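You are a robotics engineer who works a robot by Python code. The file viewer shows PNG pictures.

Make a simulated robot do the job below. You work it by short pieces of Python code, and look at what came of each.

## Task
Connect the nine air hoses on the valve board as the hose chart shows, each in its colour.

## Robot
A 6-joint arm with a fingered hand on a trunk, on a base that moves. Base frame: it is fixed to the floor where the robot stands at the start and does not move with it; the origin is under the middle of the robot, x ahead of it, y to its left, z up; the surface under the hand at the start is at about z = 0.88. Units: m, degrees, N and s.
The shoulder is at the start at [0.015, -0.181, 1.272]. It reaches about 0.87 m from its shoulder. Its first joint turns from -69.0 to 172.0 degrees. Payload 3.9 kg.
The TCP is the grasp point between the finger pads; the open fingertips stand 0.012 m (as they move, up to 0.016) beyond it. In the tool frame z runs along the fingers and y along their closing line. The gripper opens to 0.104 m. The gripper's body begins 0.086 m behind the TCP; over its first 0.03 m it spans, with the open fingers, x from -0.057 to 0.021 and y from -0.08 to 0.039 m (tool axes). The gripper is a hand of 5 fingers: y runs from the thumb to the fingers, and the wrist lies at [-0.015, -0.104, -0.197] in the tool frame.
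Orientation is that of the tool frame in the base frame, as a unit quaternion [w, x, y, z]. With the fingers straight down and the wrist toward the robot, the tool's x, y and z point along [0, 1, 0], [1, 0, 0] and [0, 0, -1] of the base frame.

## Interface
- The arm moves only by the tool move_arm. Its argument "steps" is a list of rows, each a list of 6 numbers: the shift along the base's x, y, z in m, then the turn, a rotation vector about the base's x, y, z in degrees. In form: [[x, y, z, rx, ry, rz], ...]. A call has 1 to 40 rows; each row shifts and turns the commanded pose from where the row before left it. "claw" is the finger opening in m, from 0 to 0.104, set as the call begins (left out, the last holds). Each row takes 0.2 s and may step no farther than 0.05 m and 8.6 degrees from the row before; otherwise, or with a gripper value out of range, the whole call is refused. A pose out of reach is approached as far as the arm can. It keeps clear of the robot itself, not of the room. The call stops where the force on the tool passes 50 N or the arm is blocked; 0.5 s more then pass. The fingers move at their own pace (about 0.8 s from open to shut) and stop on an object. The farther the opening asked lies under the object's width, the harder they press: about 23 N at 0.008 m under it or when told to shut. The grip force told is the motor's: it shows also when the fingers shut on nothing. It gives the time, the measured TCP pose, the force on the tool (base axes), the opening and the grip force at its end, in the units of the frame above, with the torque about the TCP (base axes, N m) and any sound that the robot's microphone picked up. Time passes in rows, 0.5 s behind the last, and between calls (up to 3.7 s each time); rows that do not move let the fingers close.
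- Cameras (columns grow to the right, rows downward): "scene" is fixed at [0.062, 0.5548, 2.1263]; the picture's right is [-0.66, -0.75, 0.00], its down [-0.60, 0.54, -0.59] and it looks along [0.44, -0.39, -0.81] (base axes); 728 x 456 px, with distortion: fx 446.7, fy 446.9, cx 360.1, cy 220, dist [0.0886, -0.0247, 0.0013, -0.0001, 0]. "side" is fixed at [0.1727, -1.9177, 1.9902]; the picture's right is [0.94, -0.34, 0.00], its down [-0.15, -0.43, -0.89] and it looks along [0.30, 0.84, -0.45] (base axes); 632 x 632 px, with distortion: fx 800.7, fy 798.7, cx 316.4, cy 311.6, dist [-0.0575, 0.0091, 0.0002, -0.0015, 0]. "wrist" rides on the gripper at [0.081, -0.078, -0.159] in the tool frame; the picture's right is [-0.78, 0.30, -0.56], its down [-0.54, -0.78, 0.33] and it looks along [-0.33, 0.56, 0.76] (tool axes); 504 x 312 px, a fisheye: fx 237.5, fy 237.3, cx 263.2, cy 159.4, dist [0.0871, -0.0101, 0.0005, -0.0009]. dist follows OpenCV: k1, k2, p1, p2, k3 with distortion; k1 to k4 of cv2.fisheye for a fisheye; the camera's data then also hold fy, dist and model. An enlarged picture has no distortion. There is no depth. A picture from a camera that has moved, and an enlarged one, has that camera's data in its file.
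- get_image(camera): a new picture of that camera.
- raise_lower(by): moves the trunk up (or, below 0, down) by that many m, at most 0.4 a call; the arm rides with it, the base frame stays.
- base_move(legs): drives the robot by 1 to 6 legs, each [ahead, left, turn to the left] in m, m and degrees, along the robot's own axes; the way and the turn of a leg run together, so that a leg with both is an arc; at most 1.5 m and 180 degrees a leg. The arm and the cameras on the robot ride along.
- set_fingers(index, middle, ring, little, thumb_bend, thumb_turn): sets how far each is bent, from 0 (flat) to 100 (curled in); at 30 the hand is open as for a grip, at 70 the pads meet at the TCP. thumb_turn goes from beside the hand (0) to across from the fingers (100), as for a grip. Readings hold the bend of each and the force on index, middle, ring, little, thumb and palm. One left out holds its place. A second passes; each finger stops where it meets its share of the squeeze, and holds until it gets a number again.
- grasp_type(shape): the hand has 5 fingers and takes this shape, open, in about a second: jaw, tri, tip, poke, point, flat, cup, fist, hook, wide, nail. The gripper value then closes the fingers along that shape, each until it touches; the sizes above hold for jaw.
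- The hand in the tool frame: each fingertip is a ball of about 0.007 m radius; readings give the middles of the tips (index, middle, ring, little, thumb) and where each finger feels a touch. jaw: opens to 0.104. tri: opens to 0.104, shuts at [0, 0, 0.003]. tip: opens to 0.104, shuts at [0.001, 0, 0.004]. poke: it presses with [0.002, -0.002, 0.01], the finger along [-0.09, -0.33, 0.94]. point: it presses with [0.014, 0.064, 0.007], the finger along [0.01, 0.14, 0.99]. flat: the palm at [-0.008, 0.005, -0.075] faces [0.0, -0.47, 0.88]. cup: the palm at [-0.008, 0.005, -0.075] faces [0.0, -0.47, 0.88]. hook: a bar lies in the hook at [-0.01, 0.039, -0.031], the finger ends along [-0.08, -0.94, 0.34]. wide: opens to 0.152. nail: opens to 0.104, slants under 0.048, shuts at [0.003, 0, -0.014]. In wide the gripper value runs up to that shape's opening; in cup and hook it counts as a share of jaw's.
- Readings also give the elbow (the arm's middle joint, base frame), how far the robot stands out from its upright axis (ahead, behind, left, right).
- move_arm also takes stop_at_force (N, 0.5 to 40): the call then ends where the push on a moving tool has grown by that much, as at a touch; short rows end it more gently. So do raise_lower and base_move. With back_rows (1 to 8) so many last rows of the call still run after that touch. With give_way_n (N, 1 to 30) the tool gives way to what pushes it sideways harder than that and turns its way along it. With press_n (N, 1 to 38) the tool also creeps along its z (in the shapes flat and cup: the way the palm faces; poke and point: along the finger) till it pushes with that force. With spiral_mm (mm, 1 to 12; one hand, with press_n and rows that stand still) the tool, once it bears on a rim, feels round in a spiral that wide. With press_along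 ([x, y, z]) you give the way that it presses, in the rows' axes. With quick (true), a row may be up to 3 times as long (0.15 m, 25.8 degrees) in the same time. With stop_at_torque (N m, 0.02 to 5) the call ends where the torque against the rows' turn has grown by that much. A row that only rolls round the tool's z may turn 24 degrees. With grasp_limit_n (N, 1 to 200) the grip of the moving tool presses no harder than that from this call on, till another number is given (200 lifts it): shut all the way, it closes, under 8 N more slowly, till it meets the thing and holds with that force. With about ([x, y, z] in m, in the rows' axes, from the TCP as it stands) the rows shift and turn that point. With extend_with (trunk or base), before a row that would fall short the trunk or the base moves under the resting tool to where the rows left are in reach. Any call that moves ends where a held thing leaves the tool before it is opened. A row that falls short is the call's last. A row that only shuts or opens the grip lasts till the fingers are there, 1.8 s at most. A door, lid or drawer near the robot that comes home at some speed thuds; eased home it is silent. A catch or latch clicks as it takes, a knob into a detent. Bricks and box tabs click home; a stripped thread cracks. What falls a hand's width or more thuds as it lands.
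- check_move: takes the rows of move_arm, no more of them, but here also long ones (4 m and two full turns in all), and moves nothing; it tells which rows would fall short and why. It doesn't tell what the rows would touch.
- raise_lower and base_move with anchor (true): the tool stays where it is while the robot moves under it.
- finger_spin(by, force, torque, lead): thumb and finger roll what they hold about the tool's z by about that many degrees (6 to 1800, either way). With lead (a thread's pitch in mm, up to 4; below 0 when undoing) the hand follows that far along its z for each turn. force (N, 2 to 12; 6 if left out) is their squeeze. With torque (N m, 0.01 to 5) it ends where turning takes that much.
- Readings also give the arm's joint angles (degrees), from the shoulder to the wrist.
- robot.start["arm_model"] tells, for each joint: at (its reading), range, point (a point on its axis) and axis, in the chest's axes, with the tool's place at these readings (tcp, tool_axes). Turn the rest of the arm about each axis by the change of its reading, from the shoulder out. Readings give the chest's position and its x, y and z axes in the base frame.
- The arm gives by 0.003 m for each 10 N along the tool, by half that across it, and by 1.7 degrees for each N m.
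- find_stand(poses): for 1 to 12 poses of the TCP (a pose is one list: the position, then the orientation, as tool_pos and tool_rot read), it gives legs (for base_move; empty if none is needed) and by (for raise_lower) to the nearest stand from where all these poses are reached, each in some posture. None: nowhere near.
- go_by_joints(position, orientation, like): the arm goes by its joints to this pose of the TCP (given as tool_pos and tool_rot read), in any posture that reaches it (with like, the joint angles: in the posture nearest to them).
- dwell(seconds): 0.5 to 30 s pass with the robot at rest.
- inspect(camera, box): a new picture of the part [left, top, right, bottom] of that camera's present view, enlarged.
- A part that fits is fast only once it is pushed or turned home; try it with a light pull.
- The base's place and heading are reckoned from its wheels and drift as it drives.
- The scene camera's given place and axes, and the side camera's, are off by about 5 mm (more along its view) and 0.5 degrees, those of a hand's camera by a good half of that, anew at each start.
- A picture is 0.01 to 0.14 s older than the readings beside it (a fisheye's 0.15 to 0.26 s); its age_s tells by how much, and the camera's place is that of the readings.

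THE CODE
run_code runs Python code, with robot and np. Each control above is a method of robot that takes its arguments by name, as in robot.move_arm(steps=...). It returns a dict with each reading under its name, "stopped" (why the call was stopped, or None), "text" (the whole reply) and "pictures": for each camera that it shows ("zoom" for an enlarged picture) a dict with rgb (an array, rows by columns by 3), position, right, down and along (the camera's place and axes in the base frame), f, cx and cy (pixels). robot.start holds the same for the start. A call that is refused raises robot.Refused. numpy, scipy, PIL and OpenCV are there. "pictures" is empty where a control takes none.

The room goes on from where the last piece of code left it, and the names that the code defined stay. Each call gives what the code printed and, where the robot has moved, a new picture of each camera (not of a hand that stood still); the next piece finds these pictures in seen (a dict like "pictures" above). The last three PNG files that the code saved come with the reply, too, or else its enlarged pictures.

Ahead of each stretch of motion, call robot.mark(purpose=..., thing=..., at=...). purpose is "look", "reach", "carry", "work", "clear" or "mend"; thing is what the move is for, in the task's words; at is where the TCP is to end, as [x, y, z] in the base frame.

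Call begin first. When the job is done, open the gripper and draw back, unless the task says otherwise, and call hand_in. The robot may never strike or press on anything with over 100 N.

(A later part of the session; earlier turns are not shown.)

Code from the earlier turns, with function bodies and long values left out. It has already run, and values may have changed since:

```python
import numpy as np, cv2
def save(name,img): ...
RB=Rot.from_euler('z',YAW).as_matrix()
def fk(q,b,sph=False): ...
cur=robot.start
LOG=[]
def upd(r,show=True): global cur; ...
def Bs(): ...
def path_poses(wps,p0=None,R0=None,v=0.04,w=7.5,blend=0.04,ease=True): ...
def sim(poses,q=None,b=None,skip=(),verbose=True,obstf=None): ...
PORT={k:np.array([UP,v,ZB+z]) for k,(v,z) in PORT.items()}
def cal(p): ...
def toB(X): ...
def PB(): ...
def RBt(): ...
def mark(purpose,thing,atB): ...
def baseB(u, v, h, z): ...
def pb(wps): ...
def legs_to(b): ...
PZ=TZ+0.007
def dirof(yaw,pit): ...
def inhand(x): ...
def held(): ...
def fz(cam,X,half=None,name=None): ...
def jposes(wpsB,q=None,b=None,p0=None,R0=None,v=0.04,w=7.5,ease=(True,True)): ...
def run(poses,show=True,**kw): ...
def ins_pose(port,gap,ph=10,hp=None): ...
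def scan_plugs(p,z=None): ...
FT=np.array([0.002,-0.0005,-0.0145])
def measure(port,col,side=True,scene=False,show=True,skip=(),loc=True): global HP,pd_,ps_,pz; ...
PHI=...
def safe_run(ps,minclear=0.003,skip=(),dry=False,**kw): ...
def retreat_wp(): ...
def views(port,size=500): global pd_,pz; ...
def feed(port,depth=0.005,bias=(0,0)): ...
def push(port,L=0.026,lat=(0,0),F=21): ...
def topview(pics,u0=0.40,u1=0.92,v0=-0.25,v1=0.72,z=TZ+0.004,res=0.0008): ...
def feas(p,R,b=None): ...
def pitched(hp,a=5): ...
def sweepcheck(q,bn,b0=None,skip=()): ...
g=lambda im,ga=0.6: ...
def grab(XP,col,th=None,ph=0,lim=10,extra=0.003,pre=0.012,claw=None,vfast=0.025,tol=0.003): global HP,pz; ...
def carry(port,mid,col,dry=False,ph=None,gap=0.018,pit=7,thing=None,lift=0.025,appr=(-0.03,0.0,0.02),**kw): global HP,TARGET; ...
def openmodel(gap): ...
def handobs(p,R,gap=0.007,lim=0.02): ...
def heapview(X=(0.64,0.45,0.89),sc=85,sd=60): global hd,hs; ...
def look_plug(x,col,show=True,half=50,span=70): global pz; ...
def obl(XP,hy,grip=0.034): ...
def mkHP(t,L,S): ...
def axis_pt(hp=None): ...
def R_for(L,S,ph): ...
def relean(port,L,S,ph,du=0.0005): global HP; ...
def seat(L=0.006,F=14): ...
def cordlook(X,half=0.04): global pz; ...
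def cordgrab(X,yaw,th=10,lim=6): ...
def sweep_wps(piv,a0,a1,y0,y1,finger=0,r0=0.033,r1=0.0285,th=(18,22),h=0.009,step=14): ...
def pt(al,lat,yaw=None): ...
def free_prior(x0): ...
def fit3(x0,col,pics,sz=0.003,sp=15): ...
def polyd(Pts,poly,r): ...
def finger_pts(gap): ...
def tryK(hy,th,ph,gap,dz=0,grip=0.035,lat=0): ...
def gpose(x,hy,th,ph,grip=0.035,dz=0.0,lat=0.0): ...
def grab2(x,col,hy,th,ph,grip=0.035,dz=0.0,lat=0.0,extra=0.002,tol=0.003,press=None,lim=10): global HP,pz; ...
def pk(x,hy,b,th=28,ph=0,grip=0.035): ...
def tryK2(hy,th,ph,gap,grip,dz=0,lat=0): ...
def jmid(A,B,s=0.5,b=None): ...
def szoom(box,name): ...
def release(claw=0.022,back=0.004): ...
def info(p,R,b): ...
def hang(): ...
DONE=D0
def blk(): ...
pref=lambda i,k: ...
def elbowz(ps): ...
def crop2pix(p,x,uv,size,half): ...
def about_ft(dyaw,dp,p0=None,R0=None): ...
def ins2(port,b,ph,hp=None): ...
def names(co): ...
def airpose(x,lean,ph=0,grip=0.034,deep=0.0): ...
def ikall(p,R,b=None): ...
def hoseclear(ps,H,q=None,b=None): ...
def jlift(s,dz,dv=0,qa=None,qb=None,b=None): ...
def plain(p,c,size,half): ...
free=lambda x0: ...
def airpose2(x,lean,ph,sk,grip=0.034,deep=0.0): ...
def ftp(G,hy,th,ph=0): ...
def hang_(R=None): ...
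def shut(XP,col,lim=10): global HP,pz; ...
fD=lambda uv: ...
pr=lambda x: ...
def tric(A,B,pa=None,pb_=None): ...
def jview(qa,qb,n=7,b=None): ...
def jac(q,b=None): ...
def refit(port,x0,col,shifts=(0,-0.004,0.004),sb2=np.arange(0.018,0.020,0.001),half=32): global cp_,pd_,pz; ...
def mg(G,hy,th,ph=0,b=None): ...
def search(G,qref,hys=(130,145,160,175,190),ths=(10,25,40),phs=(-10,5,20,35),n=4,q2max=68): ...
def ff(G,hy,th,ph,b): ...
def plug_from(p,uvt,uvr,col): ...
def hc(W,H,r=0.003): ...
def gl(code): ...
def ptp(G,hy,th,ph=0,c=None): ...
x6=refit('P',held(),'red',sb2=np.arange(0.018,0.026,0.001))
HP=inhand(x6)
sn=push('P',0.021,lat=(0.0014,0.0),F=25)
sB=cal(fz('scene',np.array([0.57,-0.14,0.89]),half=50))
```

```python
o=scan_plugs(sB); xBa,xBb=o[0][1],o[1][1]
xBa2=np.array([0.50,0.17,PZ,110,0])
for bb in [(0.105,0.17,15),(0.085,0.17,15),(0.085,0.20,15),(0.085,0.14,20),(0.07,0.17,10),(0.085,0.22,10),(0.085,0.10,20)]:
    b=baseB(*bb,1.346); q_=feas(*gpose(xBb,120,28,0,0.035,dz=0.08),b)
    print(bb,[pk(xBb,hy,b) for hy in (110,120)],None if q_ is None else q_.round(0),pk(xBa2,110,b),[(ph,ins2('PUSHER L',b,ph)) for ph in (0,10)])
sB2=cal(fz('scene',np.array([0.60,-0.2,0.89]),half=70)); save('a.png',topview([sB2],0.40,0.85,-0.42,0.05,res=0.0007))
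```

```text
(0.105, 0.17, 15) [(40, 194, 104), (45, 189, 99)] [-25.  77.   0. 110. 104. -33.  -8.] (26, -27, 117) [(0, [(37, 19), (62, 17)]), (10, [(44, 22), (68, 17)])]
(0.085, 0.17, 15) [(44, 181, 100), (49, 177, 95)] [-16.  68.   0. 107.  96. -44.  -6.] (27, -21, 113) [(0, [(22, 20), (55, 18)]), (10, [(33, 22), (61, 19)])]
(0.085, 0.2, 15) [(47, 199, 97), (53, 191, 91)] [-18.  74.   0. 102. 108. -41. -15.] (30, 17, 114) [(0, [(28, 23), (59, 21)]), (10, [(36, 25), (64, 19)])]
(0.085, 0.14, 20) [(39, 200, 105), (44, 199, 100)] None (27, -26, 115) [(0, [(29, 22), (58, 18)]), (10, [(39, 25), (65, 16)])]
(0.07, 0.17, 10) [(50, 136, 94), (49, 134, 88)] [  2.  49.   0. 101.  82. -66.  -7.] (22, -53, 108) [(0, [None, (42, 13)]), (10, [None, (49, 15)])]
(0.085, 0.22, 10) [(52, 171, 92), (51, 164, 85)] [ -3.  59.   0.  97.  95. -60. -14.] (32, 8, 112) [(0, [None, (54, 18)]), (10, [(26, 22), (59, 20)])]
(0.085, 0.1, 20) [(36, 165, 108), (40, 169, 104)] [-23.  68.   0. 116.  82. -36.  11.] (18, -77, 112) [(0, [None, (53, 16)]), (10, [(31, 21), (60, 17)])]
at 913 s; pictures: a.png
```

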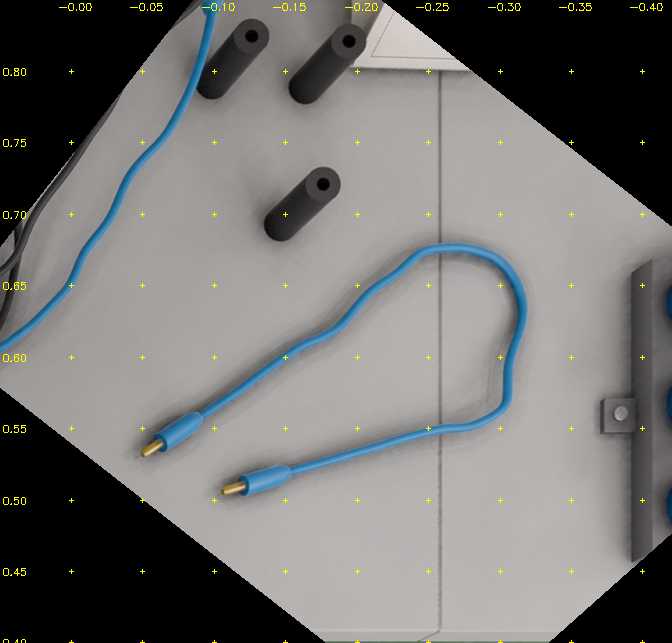

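```python
bB=baseB(0.09,0.205,14,1.346)
w=[ftp((0.73,0.285,1.045),24,22,8),ftp((0.655,0.285,1.04),80,20,4),ftp((0.568,0.28,0.99),122,24,0)]
ps=jposes(w); ok,mj,wo,qe,dm=sim(ps); Rn,pn=fk(qe,bB); print(toB(pn)+RB.T@Rn@FT,hang_(RB.T@Rn),sweepcheck(qe,bB))
mark('reach','blue hose end',gpose(xBb,120,28,0,0.035)[0])
if safe_run(ps,claw=0.022):
    upd(robot.base_move(legs=legs_to(bB)))
print(PB()+RBt()@FT,hang_())
```

```text
sim 19 rows ok True margin 13 maxstep 10 q [-21.  55.   0. 127.  48. -48.  39.] {'ports': (0.055, 0, 18), 'plugs': (0.048, 0, 17)}
[0.532 0.021 0.99 ] [103.1  24.   -0. ] {}
  sim 19 rows ok True margin 13 maxstep 10 q [-21.  55.   0. 127.  48. -48.  39.] {'ports': (0.055, 0, 18), 'plugs': (0.048, 0, 17)}
    (0.79,0.29,1.00) (0.75,0.29,1.03) (0.71,0.28,1.04) (0.68,0.29,1.04) (0.65,0.29,1.02) (0.61,0.28,0.99) (0.57,0.28,0.98)
t 918.4 p [0.5812, 0.231, 0.9741] F [0.4, 0.2, 0.2] T [-0.04, 0.0, 0.02] gap 0.0225 grip 0.0 q [-18.1, 49.8, 0.0, 126.5, 47.2, -53.3, 36.6] | stop: None ["joints allow a turn about the tool's z of: [70.0, -110.0]"]
t 920.5 p [0.5277, -0.0212, 0.9732] F [-0.9, 0.0, -0.4] T [-0.02, 0.0, 0.03] gap 0.0225 grip 0.1 q [-18.1, 49.9, 0.0, 126.7, 47.1, -53.4, 36.7] | stop: None []
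[0.533 0.023 0.989] [103.2  24.5  -0.1]
at 921 s; pictures: scene, wrist, side
```

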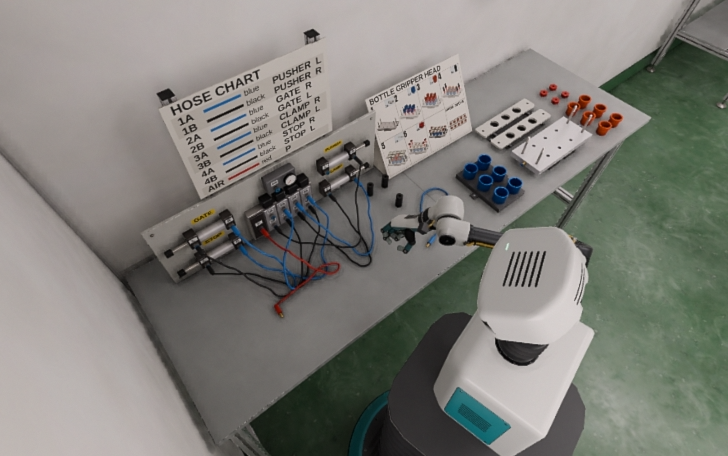

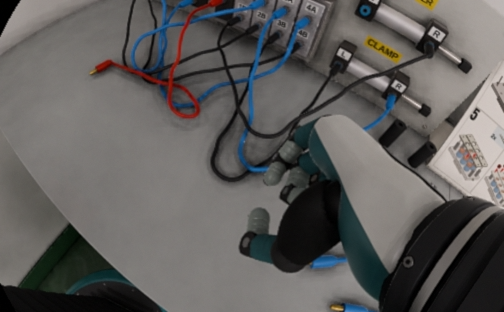

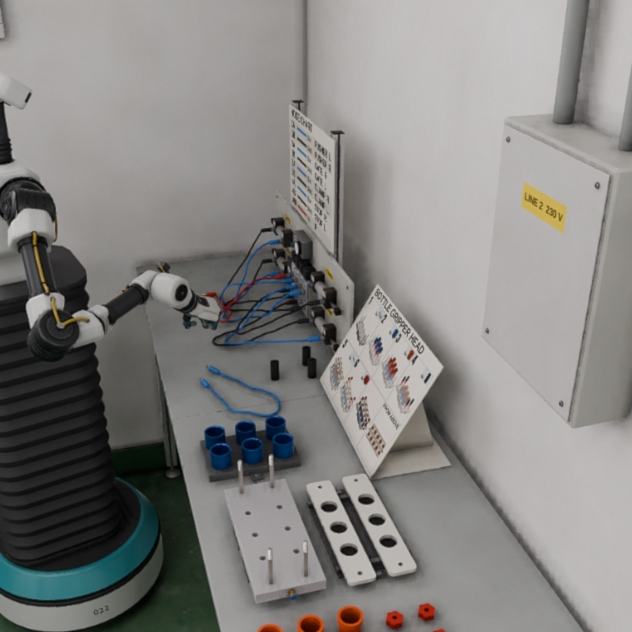

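```python
ph_,Rh_=gpose(xBb,111,28,0,0.035); W_=openmodel(0.022)@Rh_.T+ph_; print(hc(W_,np.array([xBa[:3],xBa[:3]-0.015*dirof(xBa[3],0)])),ikall(ph_,Rh_))
ps=jposes([(ph_+[-0.004,0.03,0.05],Rh_),(ph_+[0,0,0.024],Rh_)],v=0.03); mark('reach','blue hose end',ph_)
if safe_run(ps+ps[-1:],claw=0.022):
    XP=look_plug(xBb,'blue'); print(XP)
```

```text
1 [([-15, 55, 0, 96, 89, -43, -10], 48, 198)]
  sim 7 rows ok True margin 20 maxstep 11 q [-17.  61.   0. 100.  91. -40.  -7.] {'table': (0.027, 6, 24)}
    (0.53,0.02,0.97) (0.54,-0.04,0.93) (0.55,-0.07,0.90)
t 922.3 p [0.5354, -0.1205, 0.8965] F [-0.7, -0.3, 0.3] T [0.01, 0.02, 0.02] gap 0.0225 grip 0.0 q [-16.8, 58.3, 0.0, 101.1, 86.2, -42.2, -3.2] | stop: None ["joints allow a turn about the tool's z of: [100.0, -80.0]"]
plug [  0.531  -0.047   0.889 122.388   0.045] [46] moved [ 0.2  0.9 -0. ] 0.1 True
[  0.531  -0.047   0.889 122.388   0.045]
at 922 s; pictures: scene, wrist, side, o1.png
```

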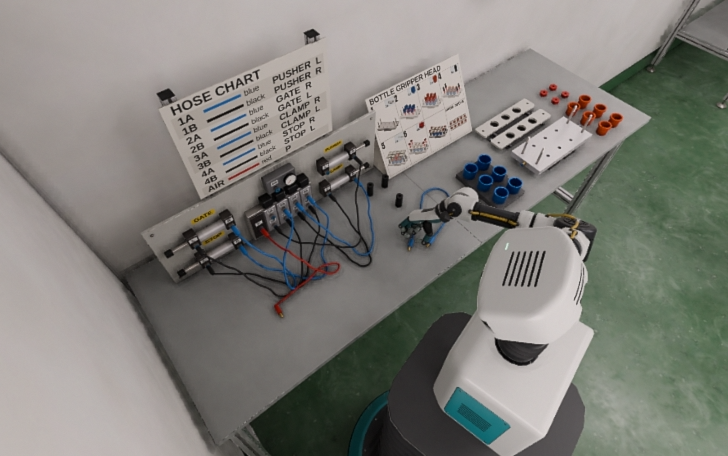

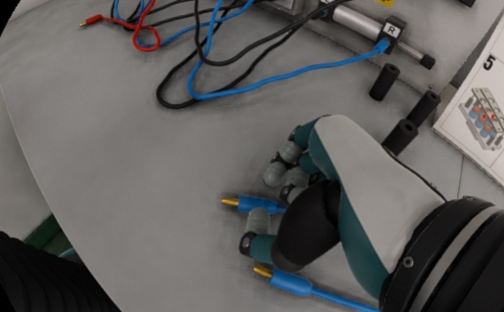

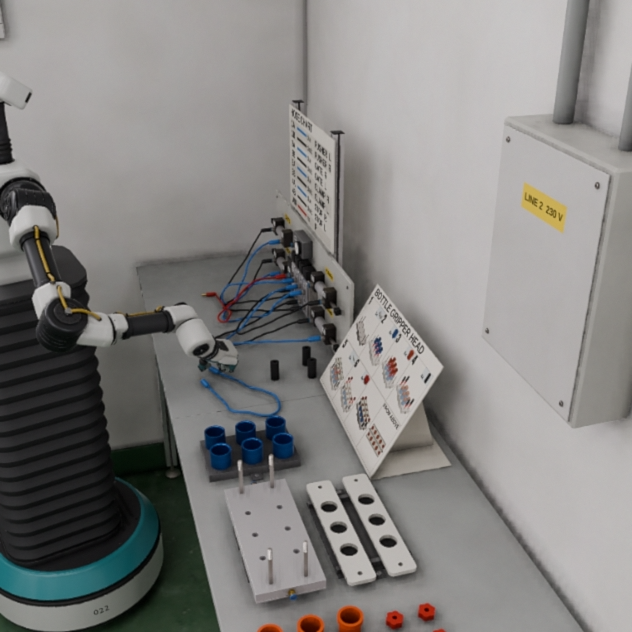

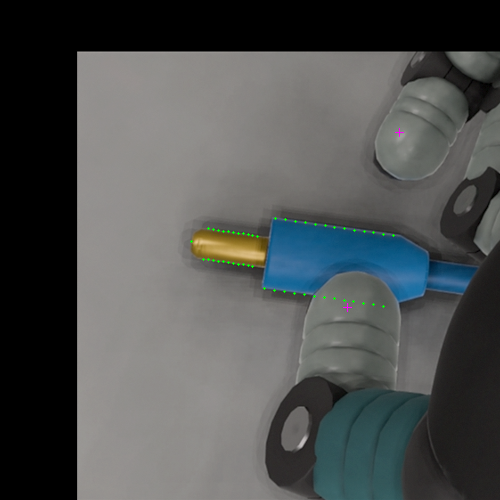

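```python
grab(obl(XP,112,0.035),'blue',extra=0.004)
print([l for l in cur['text'].split('\n') if 'touch' in l],PB())
```

```text
t 924.2 p [0.5354, -0.1214, 0.8741] F [0.9, -0.3, 1.1] T [-0.05, -0.06, 0.0] gap 0.0216 grip 0.0 q [-14.0, 53.7, 0.0, 96.8, 85.9, -45.6, -8.9] | stop: stopped in row 5: the force on the tool changed by as much as was asked; the commanded pose now lies on the row's line, as far along as the tool got ["joints allow a turn about the tool's z of: [110.0, -80.0]", "stopped in row 5: the force on the tool changed by as much as was asked; the commanded pose now lies on the row's line, as far along as the tool got"]
  down: err [ 0.4 -0.5  0.4] tips z [0.889 0.889] []
t 927.0 p [0.5357, -0.1216, 0.8741] F [0.6, 0.3, 3.7] T [-0.09, -0.05, -0.01] gap 0.008 grip 9.6 q [-13.6, 53.2, 0.0, 96.3, 85.9, -45.9, -9.6] | stop: None ['mean force: [0.36, -0.25, 3.32]', 'touch: [[0.0026, 0.0061, -0.0144], -, -, -, [0.0053, -0.0072, -0.0139]]', "joints allow a turn about the tool's z of: [110.0, -80.0]"]
  closed [array([ 0.557, -0.074,  0.89 ]), None, None, None, array([ 0.543, -0.077,  0.89 ])] [11.3, 0.1, 0.0, 0.1, 10.9, 0.1] [0.891 0.892]
in hand: tip [ 0.033 -0.005  0.003] lean 27.9 skew -3.9 grip@34.1 mm, axis beyond contacts 1.0 mm, lateral -2.4
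['touch: [[0.0026, 0.0061, -0.0144], -, -, -, [0.0053, -0.0072, -0.0139]]'] [ 0.549 -0.073  0.876]
at 927 s; pictures: scene, wrist, side, o1.png
```

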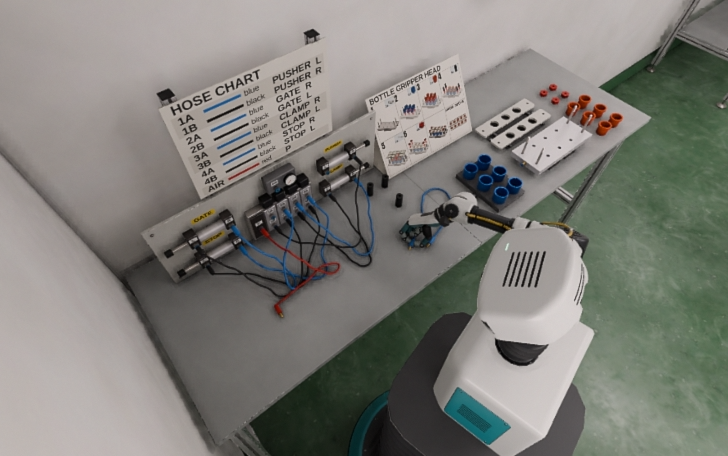

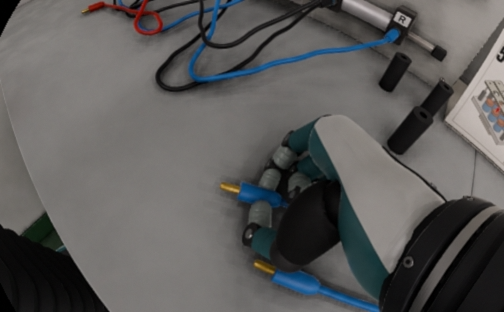

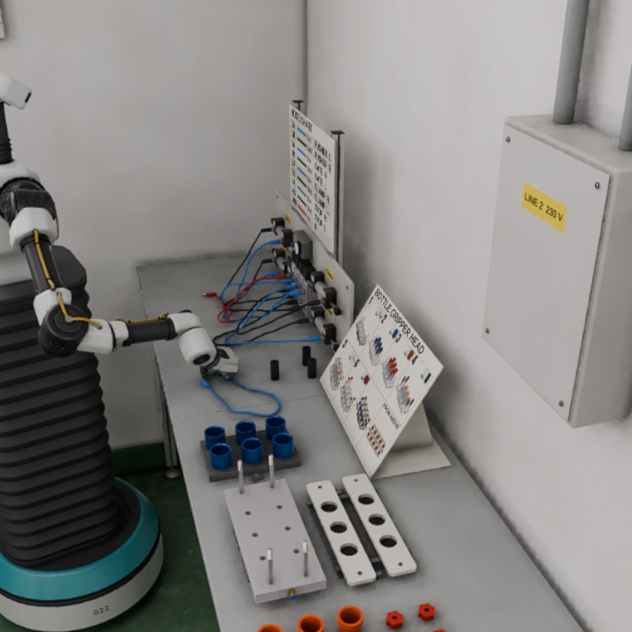

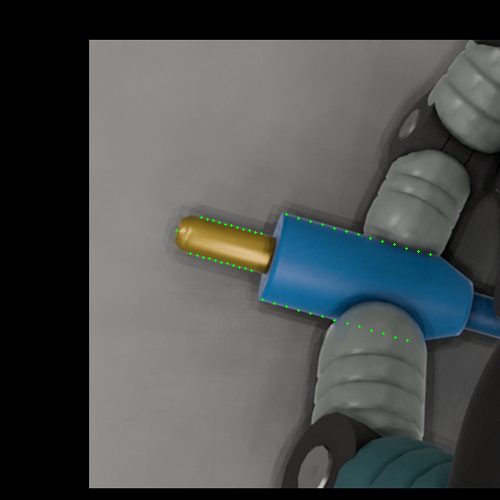

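```python
w=[ftp((0.543,-0.062,0.905),111,29),ftp((0.515,0.03,0.93),106,31),ftp((0.505,0.115,0.965),100,32)]
for x in w: print(ikall(*x))
ps=jposes(w,v=0.03); mark('carry','blue hose end to port PUSHER L',w[-1][0]); safe_run(ps,skip=('table',))
print([l for l in cur['text'].split('\n') if 'touch' in l],cur['finger forces'])
heapview([0.58,-0.02,0.92],60,60)
```

```text
[([-17, 58, 0, 101, 88, -41, -5], 43, 208)]
[([-21, 46, 0, 119, 58, -44, 22], 25, 158)]
[([-14, 20, 0, 129, 35, -66, 29], 15, 57)]
  sim 9 rows ok True margin 15 maxstep 10 q [-14.  20.   0. 129.  35. -66.  29.] {}
    (0.52,-0.02,0.90) (0.51,0.06,0.93) (0.50,0.12,0.95)
t 929.3 p [0.5057, 0.0733, 0.9505] F [-0.3, 0.3, 0.1] T [-0.02, -0.02, -0.01] gap 0.0077 grip 9.7 q [-14.0, 18.0, 0.0, 128.6, 34.0, -67.5, 27.3] | stop: None ['touch: [[0.0036, 0.0048, -0.0142], -, -, -, [0.005, -0.0075, -0.0146]]', "joints allow a turn about the tool's z of: [20.0, -130.0]"]
['touch: [[0.0036, 0.0048, -0.0142], -, -, -, [0.005, -0.0075, -0.0146]]'] [9.4, 0.0, 0.0, 0.0, 9.4, 0.0]
at 930 s; pictures: scene, wrist, side, a.png, b.png
```

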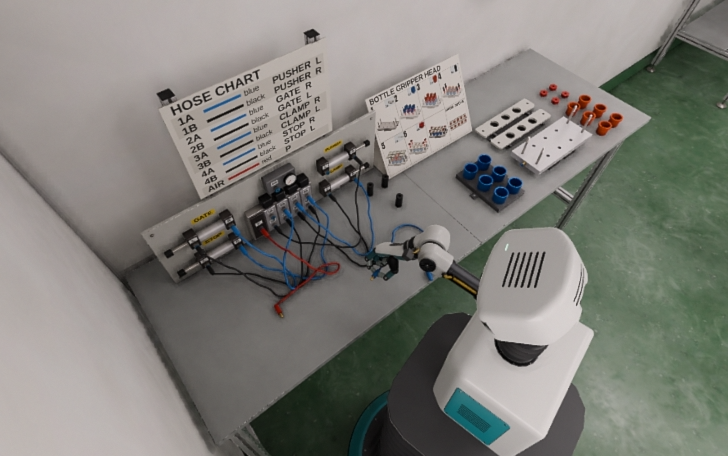

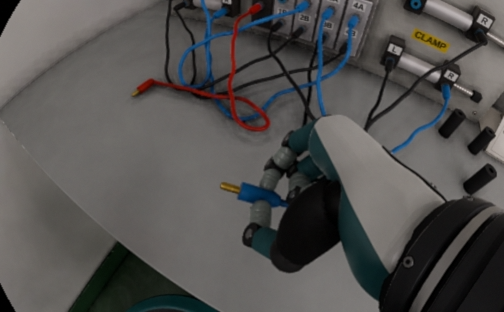

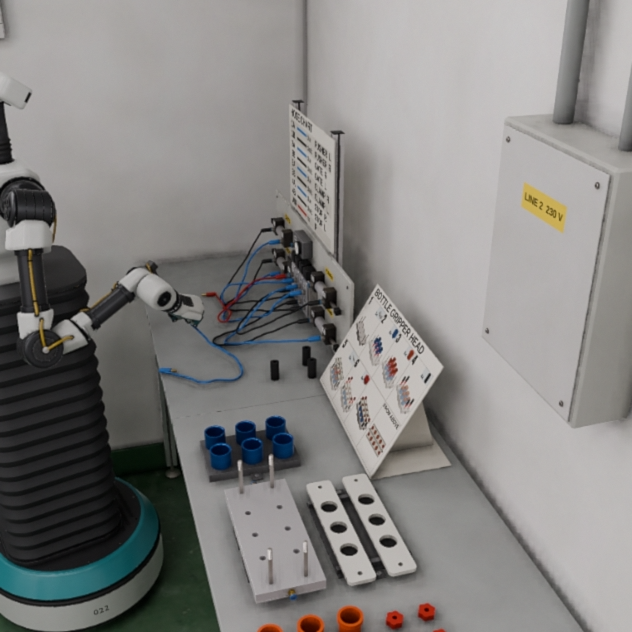

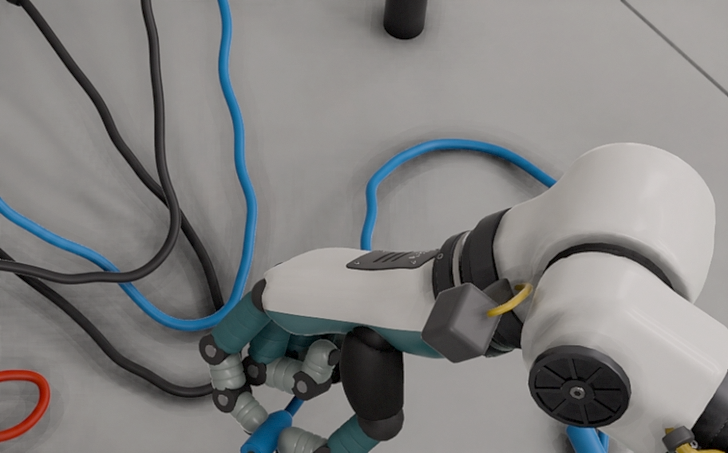

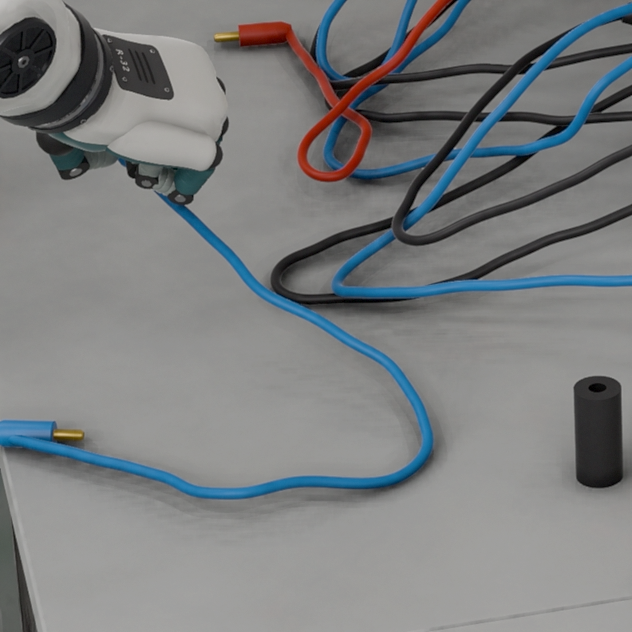

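```python
TARGET='PUSHER L'
for ph in (0,8,16):
    hp=pitched(HP,5); print(ph,handobs(*ins_pose('PUSHER L',-0.019,ph,hp=hp)),ins2('PUSHER L',Bs(),ph,hp=hp))
PHI['PUSHER L']=10
mid=[ftp((0.575,0.115,1.015),75,33,2),ftp((0.675,0.085,1.06),30,33,6)]
for x in mid: print(ikall(*x))
carry('PUSHER L',mid,'blue',pit=5,lift=0,appr=(-0.035,0.005,0.008),dry=True)
```

```text
0 {'chart': (20, 28)} [(29, 22), (59, 20)]
8 {'chart': (20, 28)} [(35, 24), (63, 18)]
16 {'chart': (20, 28)} [(40, 26), (67, 16)]
[([-1, 6, 0, 127, 10, -78, 46], 17, -13)]
[([20, -6, 0, 106, -29, -87, 79], 17, -57)]
final q [ 60.   2.   0.  37. -32. -85. 116.]
  sim 17 rows ok True margin 15 maxstep 11 q [ 50.   1.   0.  56. -32. -94. 112.] {'chart': (0.057, 16, 28)}
    (0.54,0.12,0.97) (0.59,0.12,1.02) (0.64,0.09,1.04) (0.69,0.09,1.05) (0.73,0.06,1.05) (0.79,0.04,1.04)
NOT RUN True {} every row is in reach
at 930 s; pictures: scene, wrist, side
```

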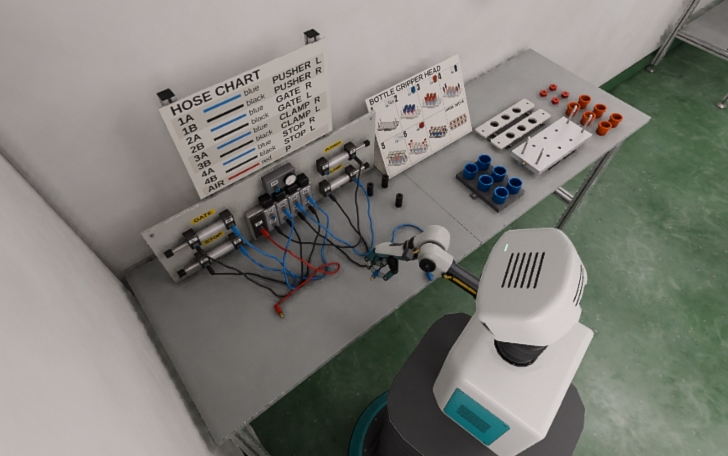

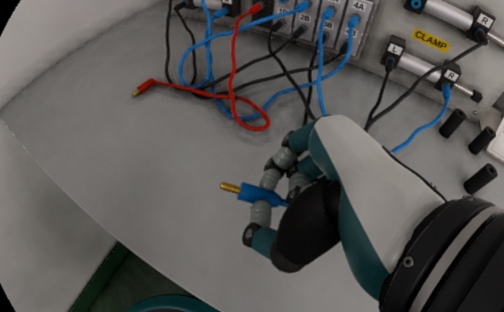

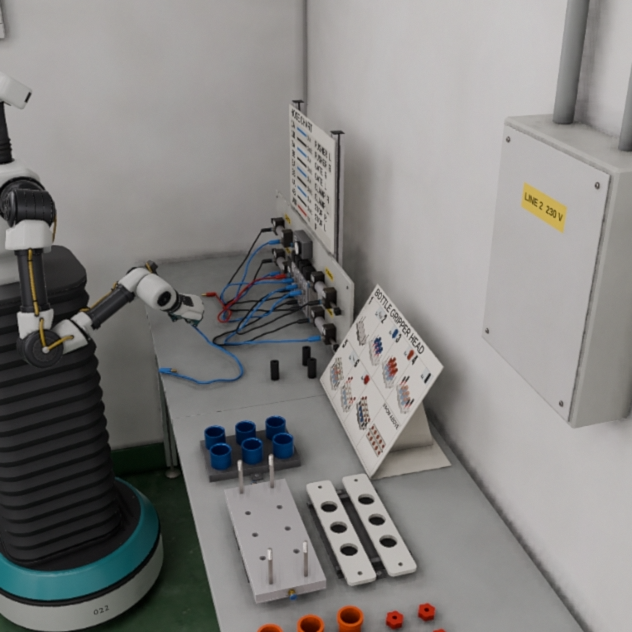

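```python
mid=[ftp((0.60,0.095,1.02),82,33,4),ftp((0.705,0.055,1.06),32,33,10)]
for x in mid: print(ikall(*x))
if carry('PUSHER L',mid,'blue',pit=5,lift=0,appr=(-0.035,0.003,0.008)):
    print(cur['finger forces']); x2=measure('PUSHER L','blue')
```

```text
[([3, 19, 0, 122, 26, -77, 47], 22, 51)]
[([24, 4, 0, 102, -15, -89, 81], 26, -3)]
final q [ 60.   2.   0.  37. -32. -85. 116.]
  sim 17 rows ok True margin 15 maxstep 11 q [ 50.   1.   0.  56. -32. -94. 112.] {'chart': (0.057, 16, 28)}
    (0.55,0.11,0.98) (0.64,0.09,1.02) (0.68,0.07,1.04) (0.72,0.06,1.05) (0.74,0.04,1.05) (0.79,0.04,1.04)
t 934.3 p [0.7836, -0.0301, 1.0337] F [0.6, -0.7, -0.9] T [0.0, 0.01, 0.01] gap 0.0076 grip 10.0 q [49.6, -0.3, 0.0, 54.0, -32.7, -93.7, 112.6] | stop: None ['touch: [[0.0041, 0.006, -0.0135], -, -, -, [0.0041, -0.0074, -0.0155]]', "joints allow a turn about the tool's z of: [40.0, -210.0]"]
[9.4, 0.0, 0.0, 0.0, 9.2, 0.0]
loc shift [-0.1 -2.9  0. ] -0.0 [('PUSHER L', np.float64(0.1)), ('PUSHER L', np.float64(0.2))]
in hand: tip [ 0.033 -0.004  0.004] lean 23.1 skew -4.8 grip@34.4 mm, axis beyond contacts 5.8 mm, lateral -0.6
tip-port mm [-18.8  -3.2  -5.7] yaw 0.9 pitch -0.4 [45, 0]
at 934 s; pictures: scene, wrist, side, o1.png
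```

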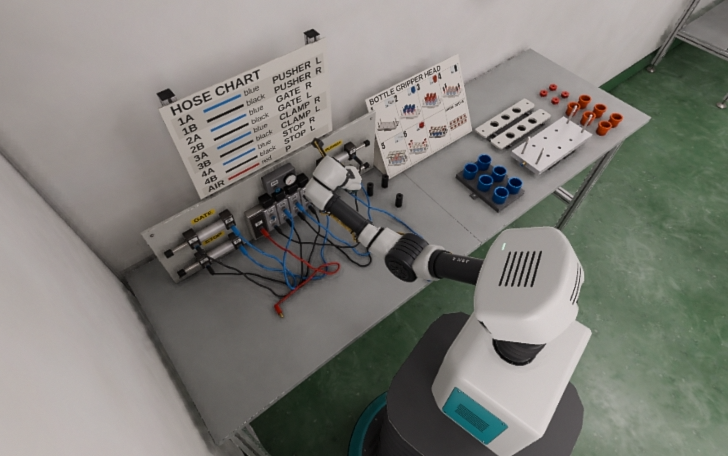

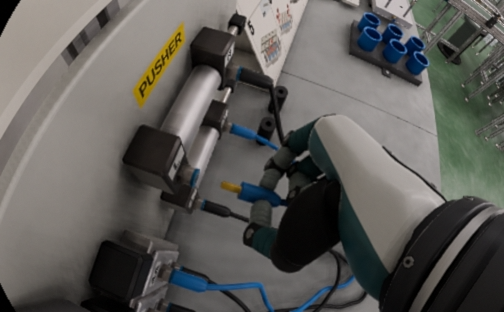

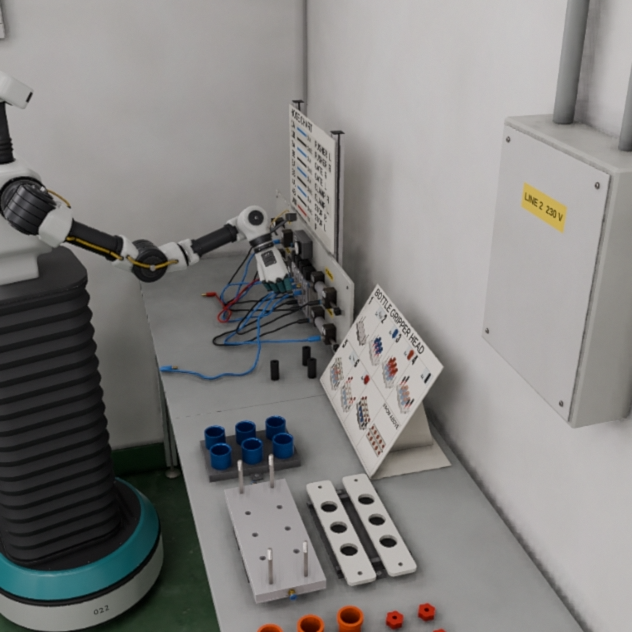

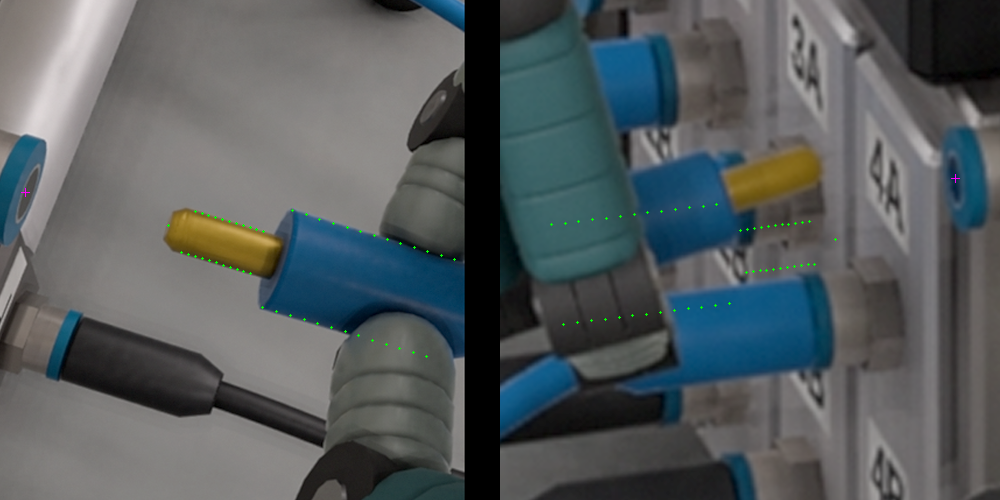

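```python
x0=x2.copy(); x0[4]=11
x6=refit('PUSHER L',x0,'blue',shifts=(-0.008,-0.011,-0.014),sb2=np.arange(0.018,0.026,0.001),half=50)
```

```text
in hand: tip [ 0.036 -0.009 -0.006] lean 11.3 skew -9.8 grip@33.7 mm, axis beyond contacts 2.3 mm, lateral -2.3
tip-port [-20.   -0.3   5.3] [ 4. 12.] [41, 34] [9.4, 0.0, 0.0, 0.0, 9.2, 0.0]
at 934 s; pictures: o1.png
```

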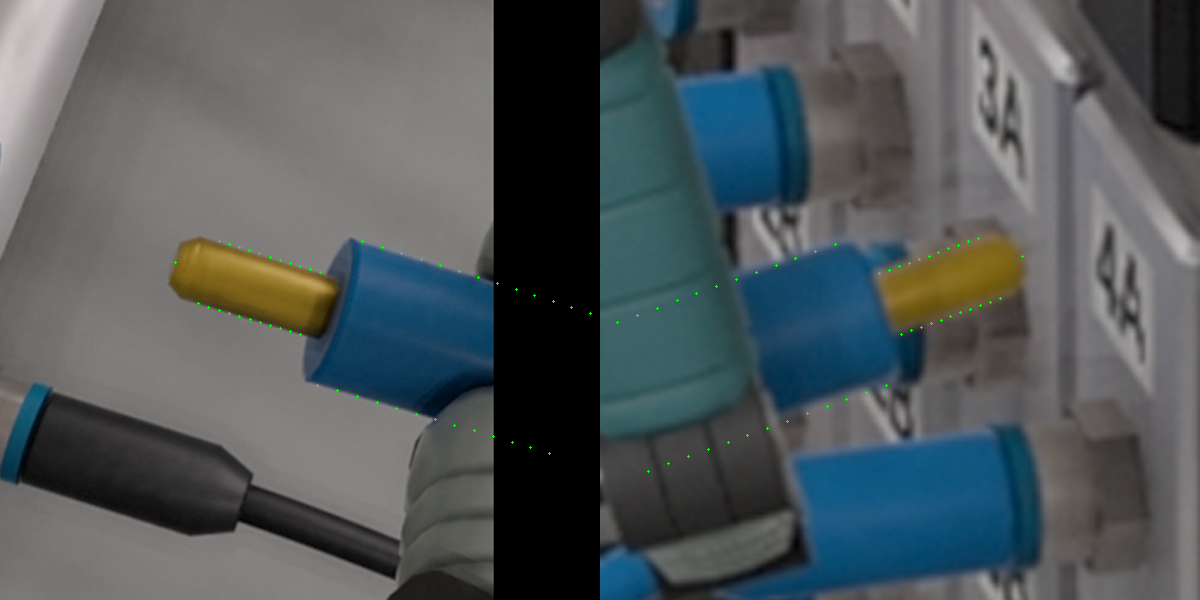

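```python
HP=inhand(x6); c_,s_=axis_pt(); print(c_,s_)
for L,S in [(11.3,-9.8),(14,-7),(16,-6),(18,-5),(20,-4),(22,-3),(24,-3)]:
    R_=R_for(L,S,10); d_=mkHP([0,0,0],L,S)[1]
    pe=PORT['PUSHER L']+[0.005,0,0]-R_@HP[0]; pf=PORT['PUSHER L']+[0.019,0,0]-R_@(c_+s_*d_)
    qe_=feas(pe,R_); qf_=feas(pf,R_)
    print(L,S,'entry',handobs(pe,R_),None if qe_ is None else round(qe_[3]),'final',handobs(pf,R_),None if qf_ is None else round(qf_[3]))
print([ (l['time_s'],l['tool_pos'],l['wrist_force']) for l in LOG if 596<l['time_s']<611])
```

```text
[ 0.003 -0.003 -0.012] 0.033698441927237824
11.3 -9.8 entry {'chart': (-9, 28)} None final {'chart': (-23, 28)} None
14 -7 entry {'chart': (2, 28)} 26 final {'chart': (-12, 28)} None
16 -6 entry {'chart': (10, 28)} 32 final {'chart': (-4, 28)} 18
18 -5 entry {'chart': (17, 28)} 37 final {'chart': (3, 28)} 27
20 -4 entry {} 41 final {'chart': (11, 28)} 33
22 -3 entry {} 44 final {'chart': (18, 28)} 37
24 -3 entry {} 46 final {} 40
[(596.5, [0.5679, 0.1461, 0.8739], [0.2, -0.2, 1.5]), (600.6, [0.7972, 0.0898, 0.9751], [0.5, -1.1, -0.7]), (601.6, [0.8093, 0.0883, 0.9748], [0.8, -0.4, -0.8]), (603.1, [0.8184, 0.0883, 0.9751], [-0.1, -0.7, -1.5]), (607.7, [0.8212, 0.0877, 0.9735], [-3.6, -0.8, -0.3]), (608.2, [0.8215, 0.0873, 0.9761], [-3.8, -1.0, -1.6]), (610.1, [0.8349, 0.0883, 0.9765], [-20.8, 3.5, -0.7])]
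at 934 s; pictures: none, as the robot has not moved
```

```python
mark('work','push the blue hose end into port PUSHER L',ins_pose('PUSHER L',-0.019,10)[0])
R_=R_for(17,-6,10); p_=PORT['PUSHER L']-[0.003,0,0]-R_@HP[0]
ps=path_poses(pb([(p_,R_)]),v=0.006,w=2.5,ease=False); run(ps+ps[-1:])
x6=refit('PUSHER L',held(),'blue',sb2=np.arange(0.018,0.026,0.001))
```

```text
t 935.7 p [0.7992, -0.0287, 1.0313] F [0.2, -0.5, 0.1] T [0.02, 0.01, 0.02] gap 0.0076 grip 10.3 q [59.2, 0.5, 0.0, 36.6, -30.2, -92.2, 114.7] | stop: None ['touch: [[0.0047, 0.0057, -0.0147], -, -, -, [0.0032, -0.0075, -0.0138]]', "joints allow a turn about the tool's z of: [10.0, -190.0]"]
in hand: tip [ 0.036 -0.007 -0.006] lean 10.2 skew -10.3 grip@33.3 mm, axis beyond contacts 2.8 mm, lateral -0.6
tip-port [-3.   0.2 -0.9] [3.  7.2] [41, 33] [9.3, 0.0, 0.0, 0.0, 9.3, 0.0]
at 936 s; pictures: scene, wrist, side, o1.png
```

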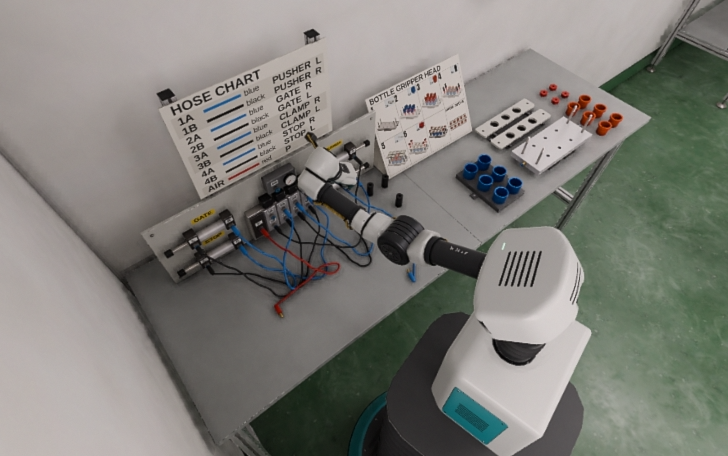

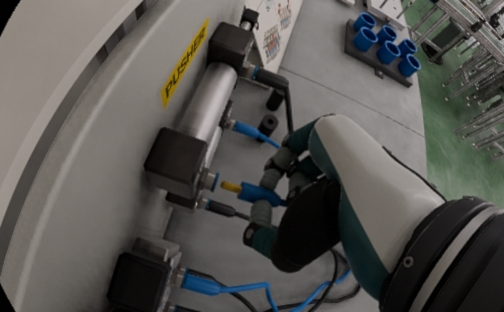

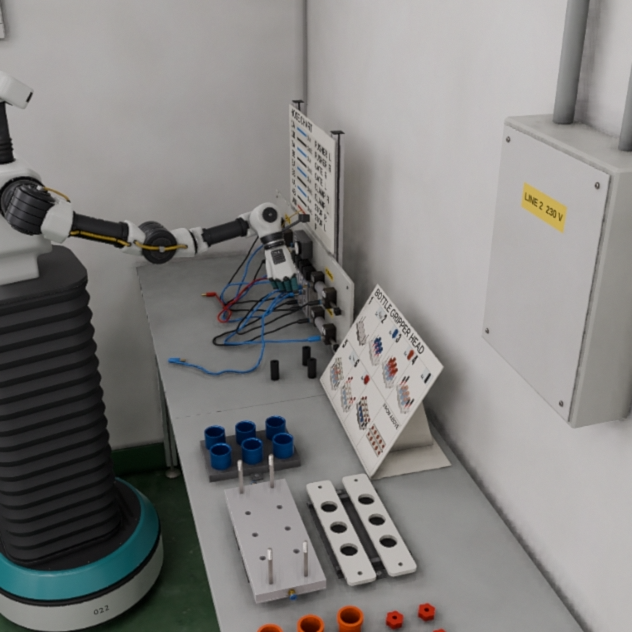

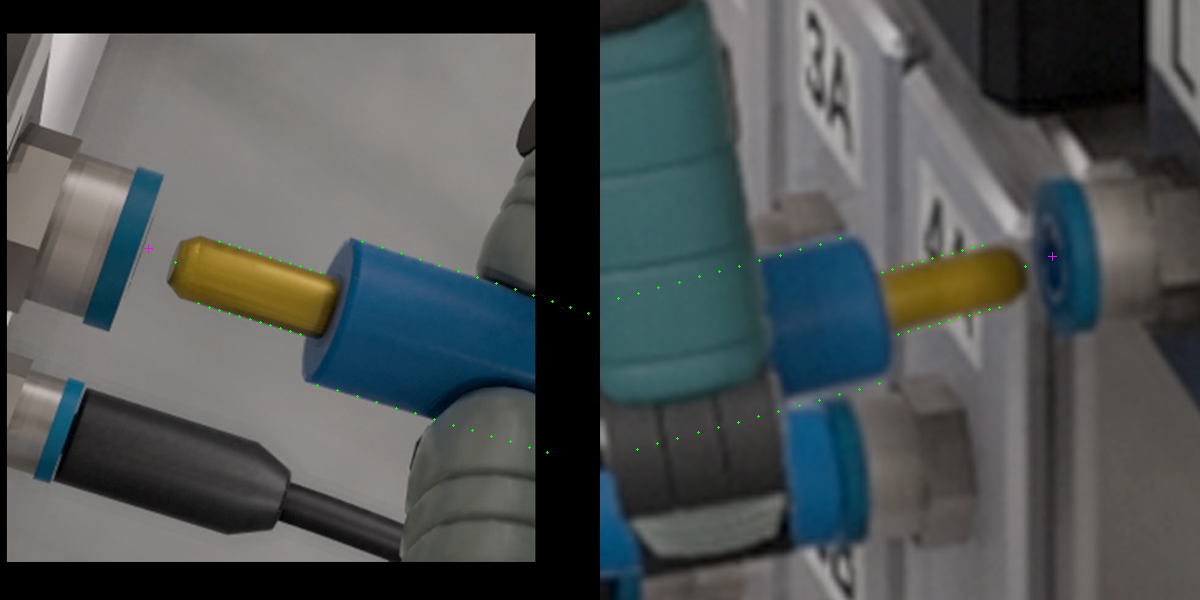

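```python
HP=inhand(x6); feed('PUSHER L',depth=0.0055,bias=(0.0002,0.0003)); print(handobs(PB(),RBt()))
x7=refit('PUSHER L',held(),'blue',shifts=(0,-0.002),sb2=np.arange(0.018,0.028,0.001),half=45)
```

```text
t 937.0 p [0.8068, -0.0295, 1.0314] F [-3.2, 0.0, -0.4] T [0.0, -0.03, 0.01] gap 0.0076 grip 9.7 q [62.2, 0.7, 0.0, 30.9, -30.1, -89.7, 115.9] | stop: None ['touch: [[0.0039, 0.0061, -0.0143], -, -, -, [0.0045, -0.007, -0.0148]]', "joints allow a turn about the tool's z of: [0.0, -180.0]"]
  fed [ 4.7  0.1 -0.8] F [-3.2 -0.3 -0.4] [9.6, 0.0, 0.0, 0.0, 9.9, 0.0]
{'chart': (12, 28)}
in hand: tip [ 0.033 -0.007 -0.007] lean 10.6 skew -11.2 grip@30.1 mm, axis beyond contacts 2.0 mm, lateral -1.0
tip-port [ 1.4  0.2 -0.2] [4. 7.] [33, 22] [9.6, 0.0, 0.0, 0.0, 9.9, 0.0]
at 937 s; pictures: scene, wrist, side, o1.png
```

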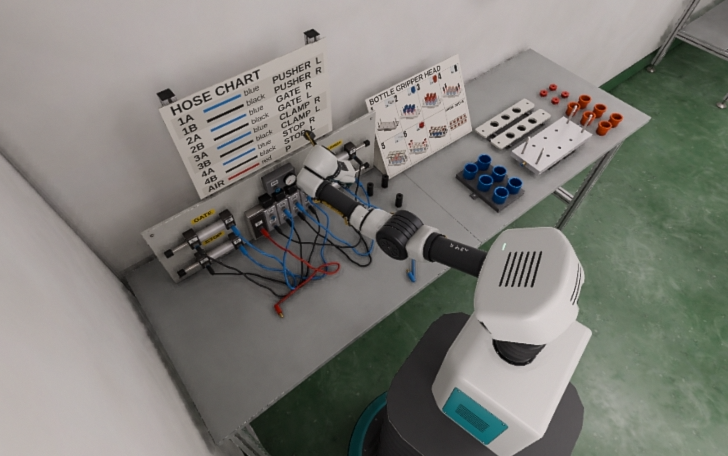

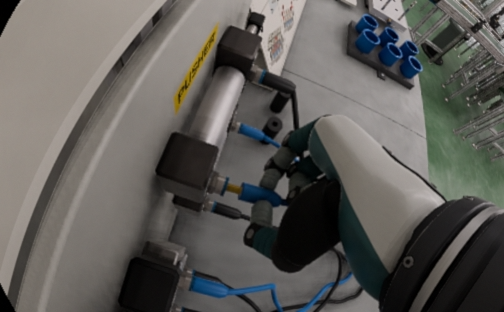

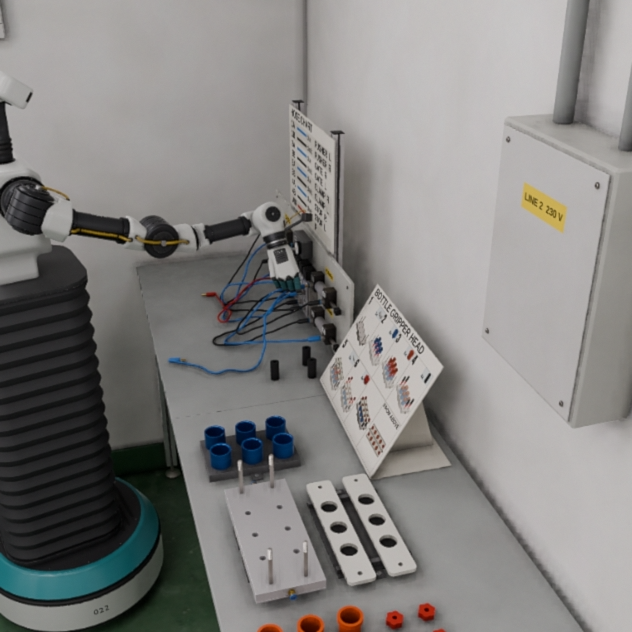

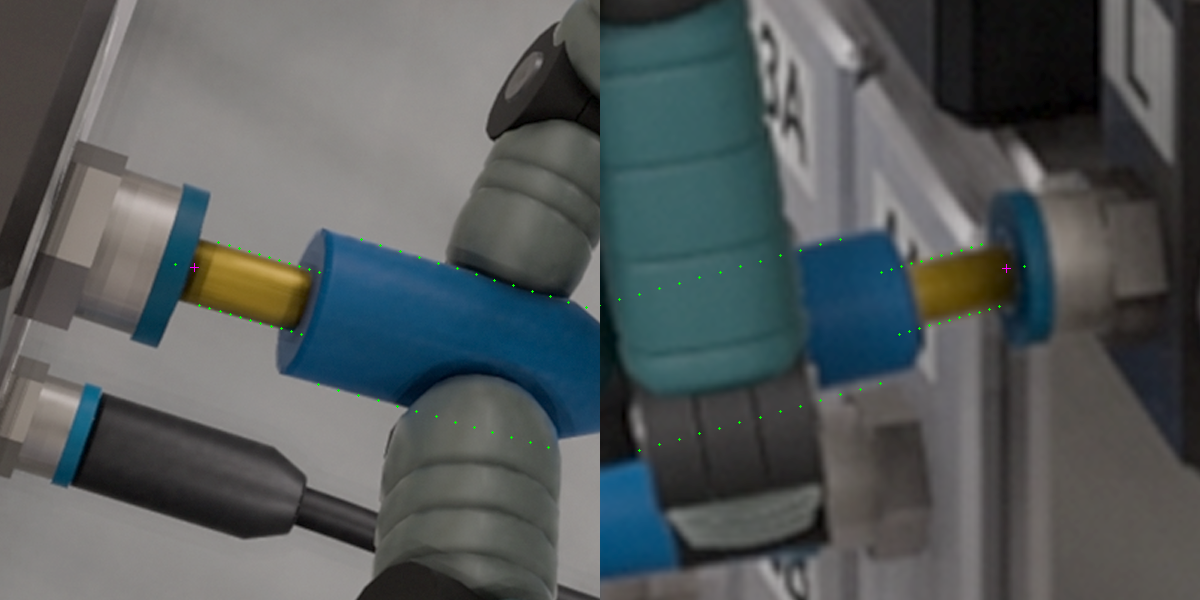

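```python
c_,s_=axis_pt()
for L,S in [(22,-8),(23,-8),(24,-7)]:
    R_=R_for(L,S,10); pf=PORT['PUSHER L']+[0.019,0,0]-R_@(c_+s_*mkHP([0,0,0],L,S)[1]); print(L,S,handobs(pf,R_),feas(pf,R_).round(0))
relean('PUSHER L',23,-8,10,du=0.001)
x7=refit('PUSHER L',held(),'blue',shifts=(0,-0.003,0.003),sb2=np.arange(0.018,0.028,0.001),half=45)
```

```text
22 -8 {'chart': (11, 28)} [ 63.   1.   0.  30. -32. -87. 121.]
23 -8 {'chart': (14, 28)} [ 62.   1.   0.  32. -32. -87. 121.]
24 -7 {'chart': (18, 28)} [ 60.   1.   0.  35. -33. -86. 120.]
pinch off axis mm [-28.2  -1.7  -5. ]
t 938.3 p [0.8091, -0.0274, 1.0379] F [-1.5, -0.6, -1.7] T [-0.01, -0.01, 0.0] gap 0.0068 grip 10.2 q [57.9, -0.2, 0.0, 38.5, -33.3, -89.8, 119.5] | stop: None ['touch: [[0.0038, 0.0056, -0.0144], -, -, -, [0.0051, -0.0076, -0.0131]]', "joints allow a turn about the tool's z of: [10.0, -200.0]"]
pinch off axis mm [-27.3   0.9   1.5] F [-1.4 -0.7 -1.7]
in hand: tip [ 0.032 -0.005  0.003] lean 25.2 skew -9.0 grip@32.5 mm, axis beyond contacts 2.9 mm, lateral 0.9
tip-port [ 5.1  0.6 -0.2] [ 1.7 -1.8] [32, 29] [9.5, 0.0, 0.0, 0.0, 9.1, 0.1]
at 938 s; pictures: scene, wrist, side, o1.png
```

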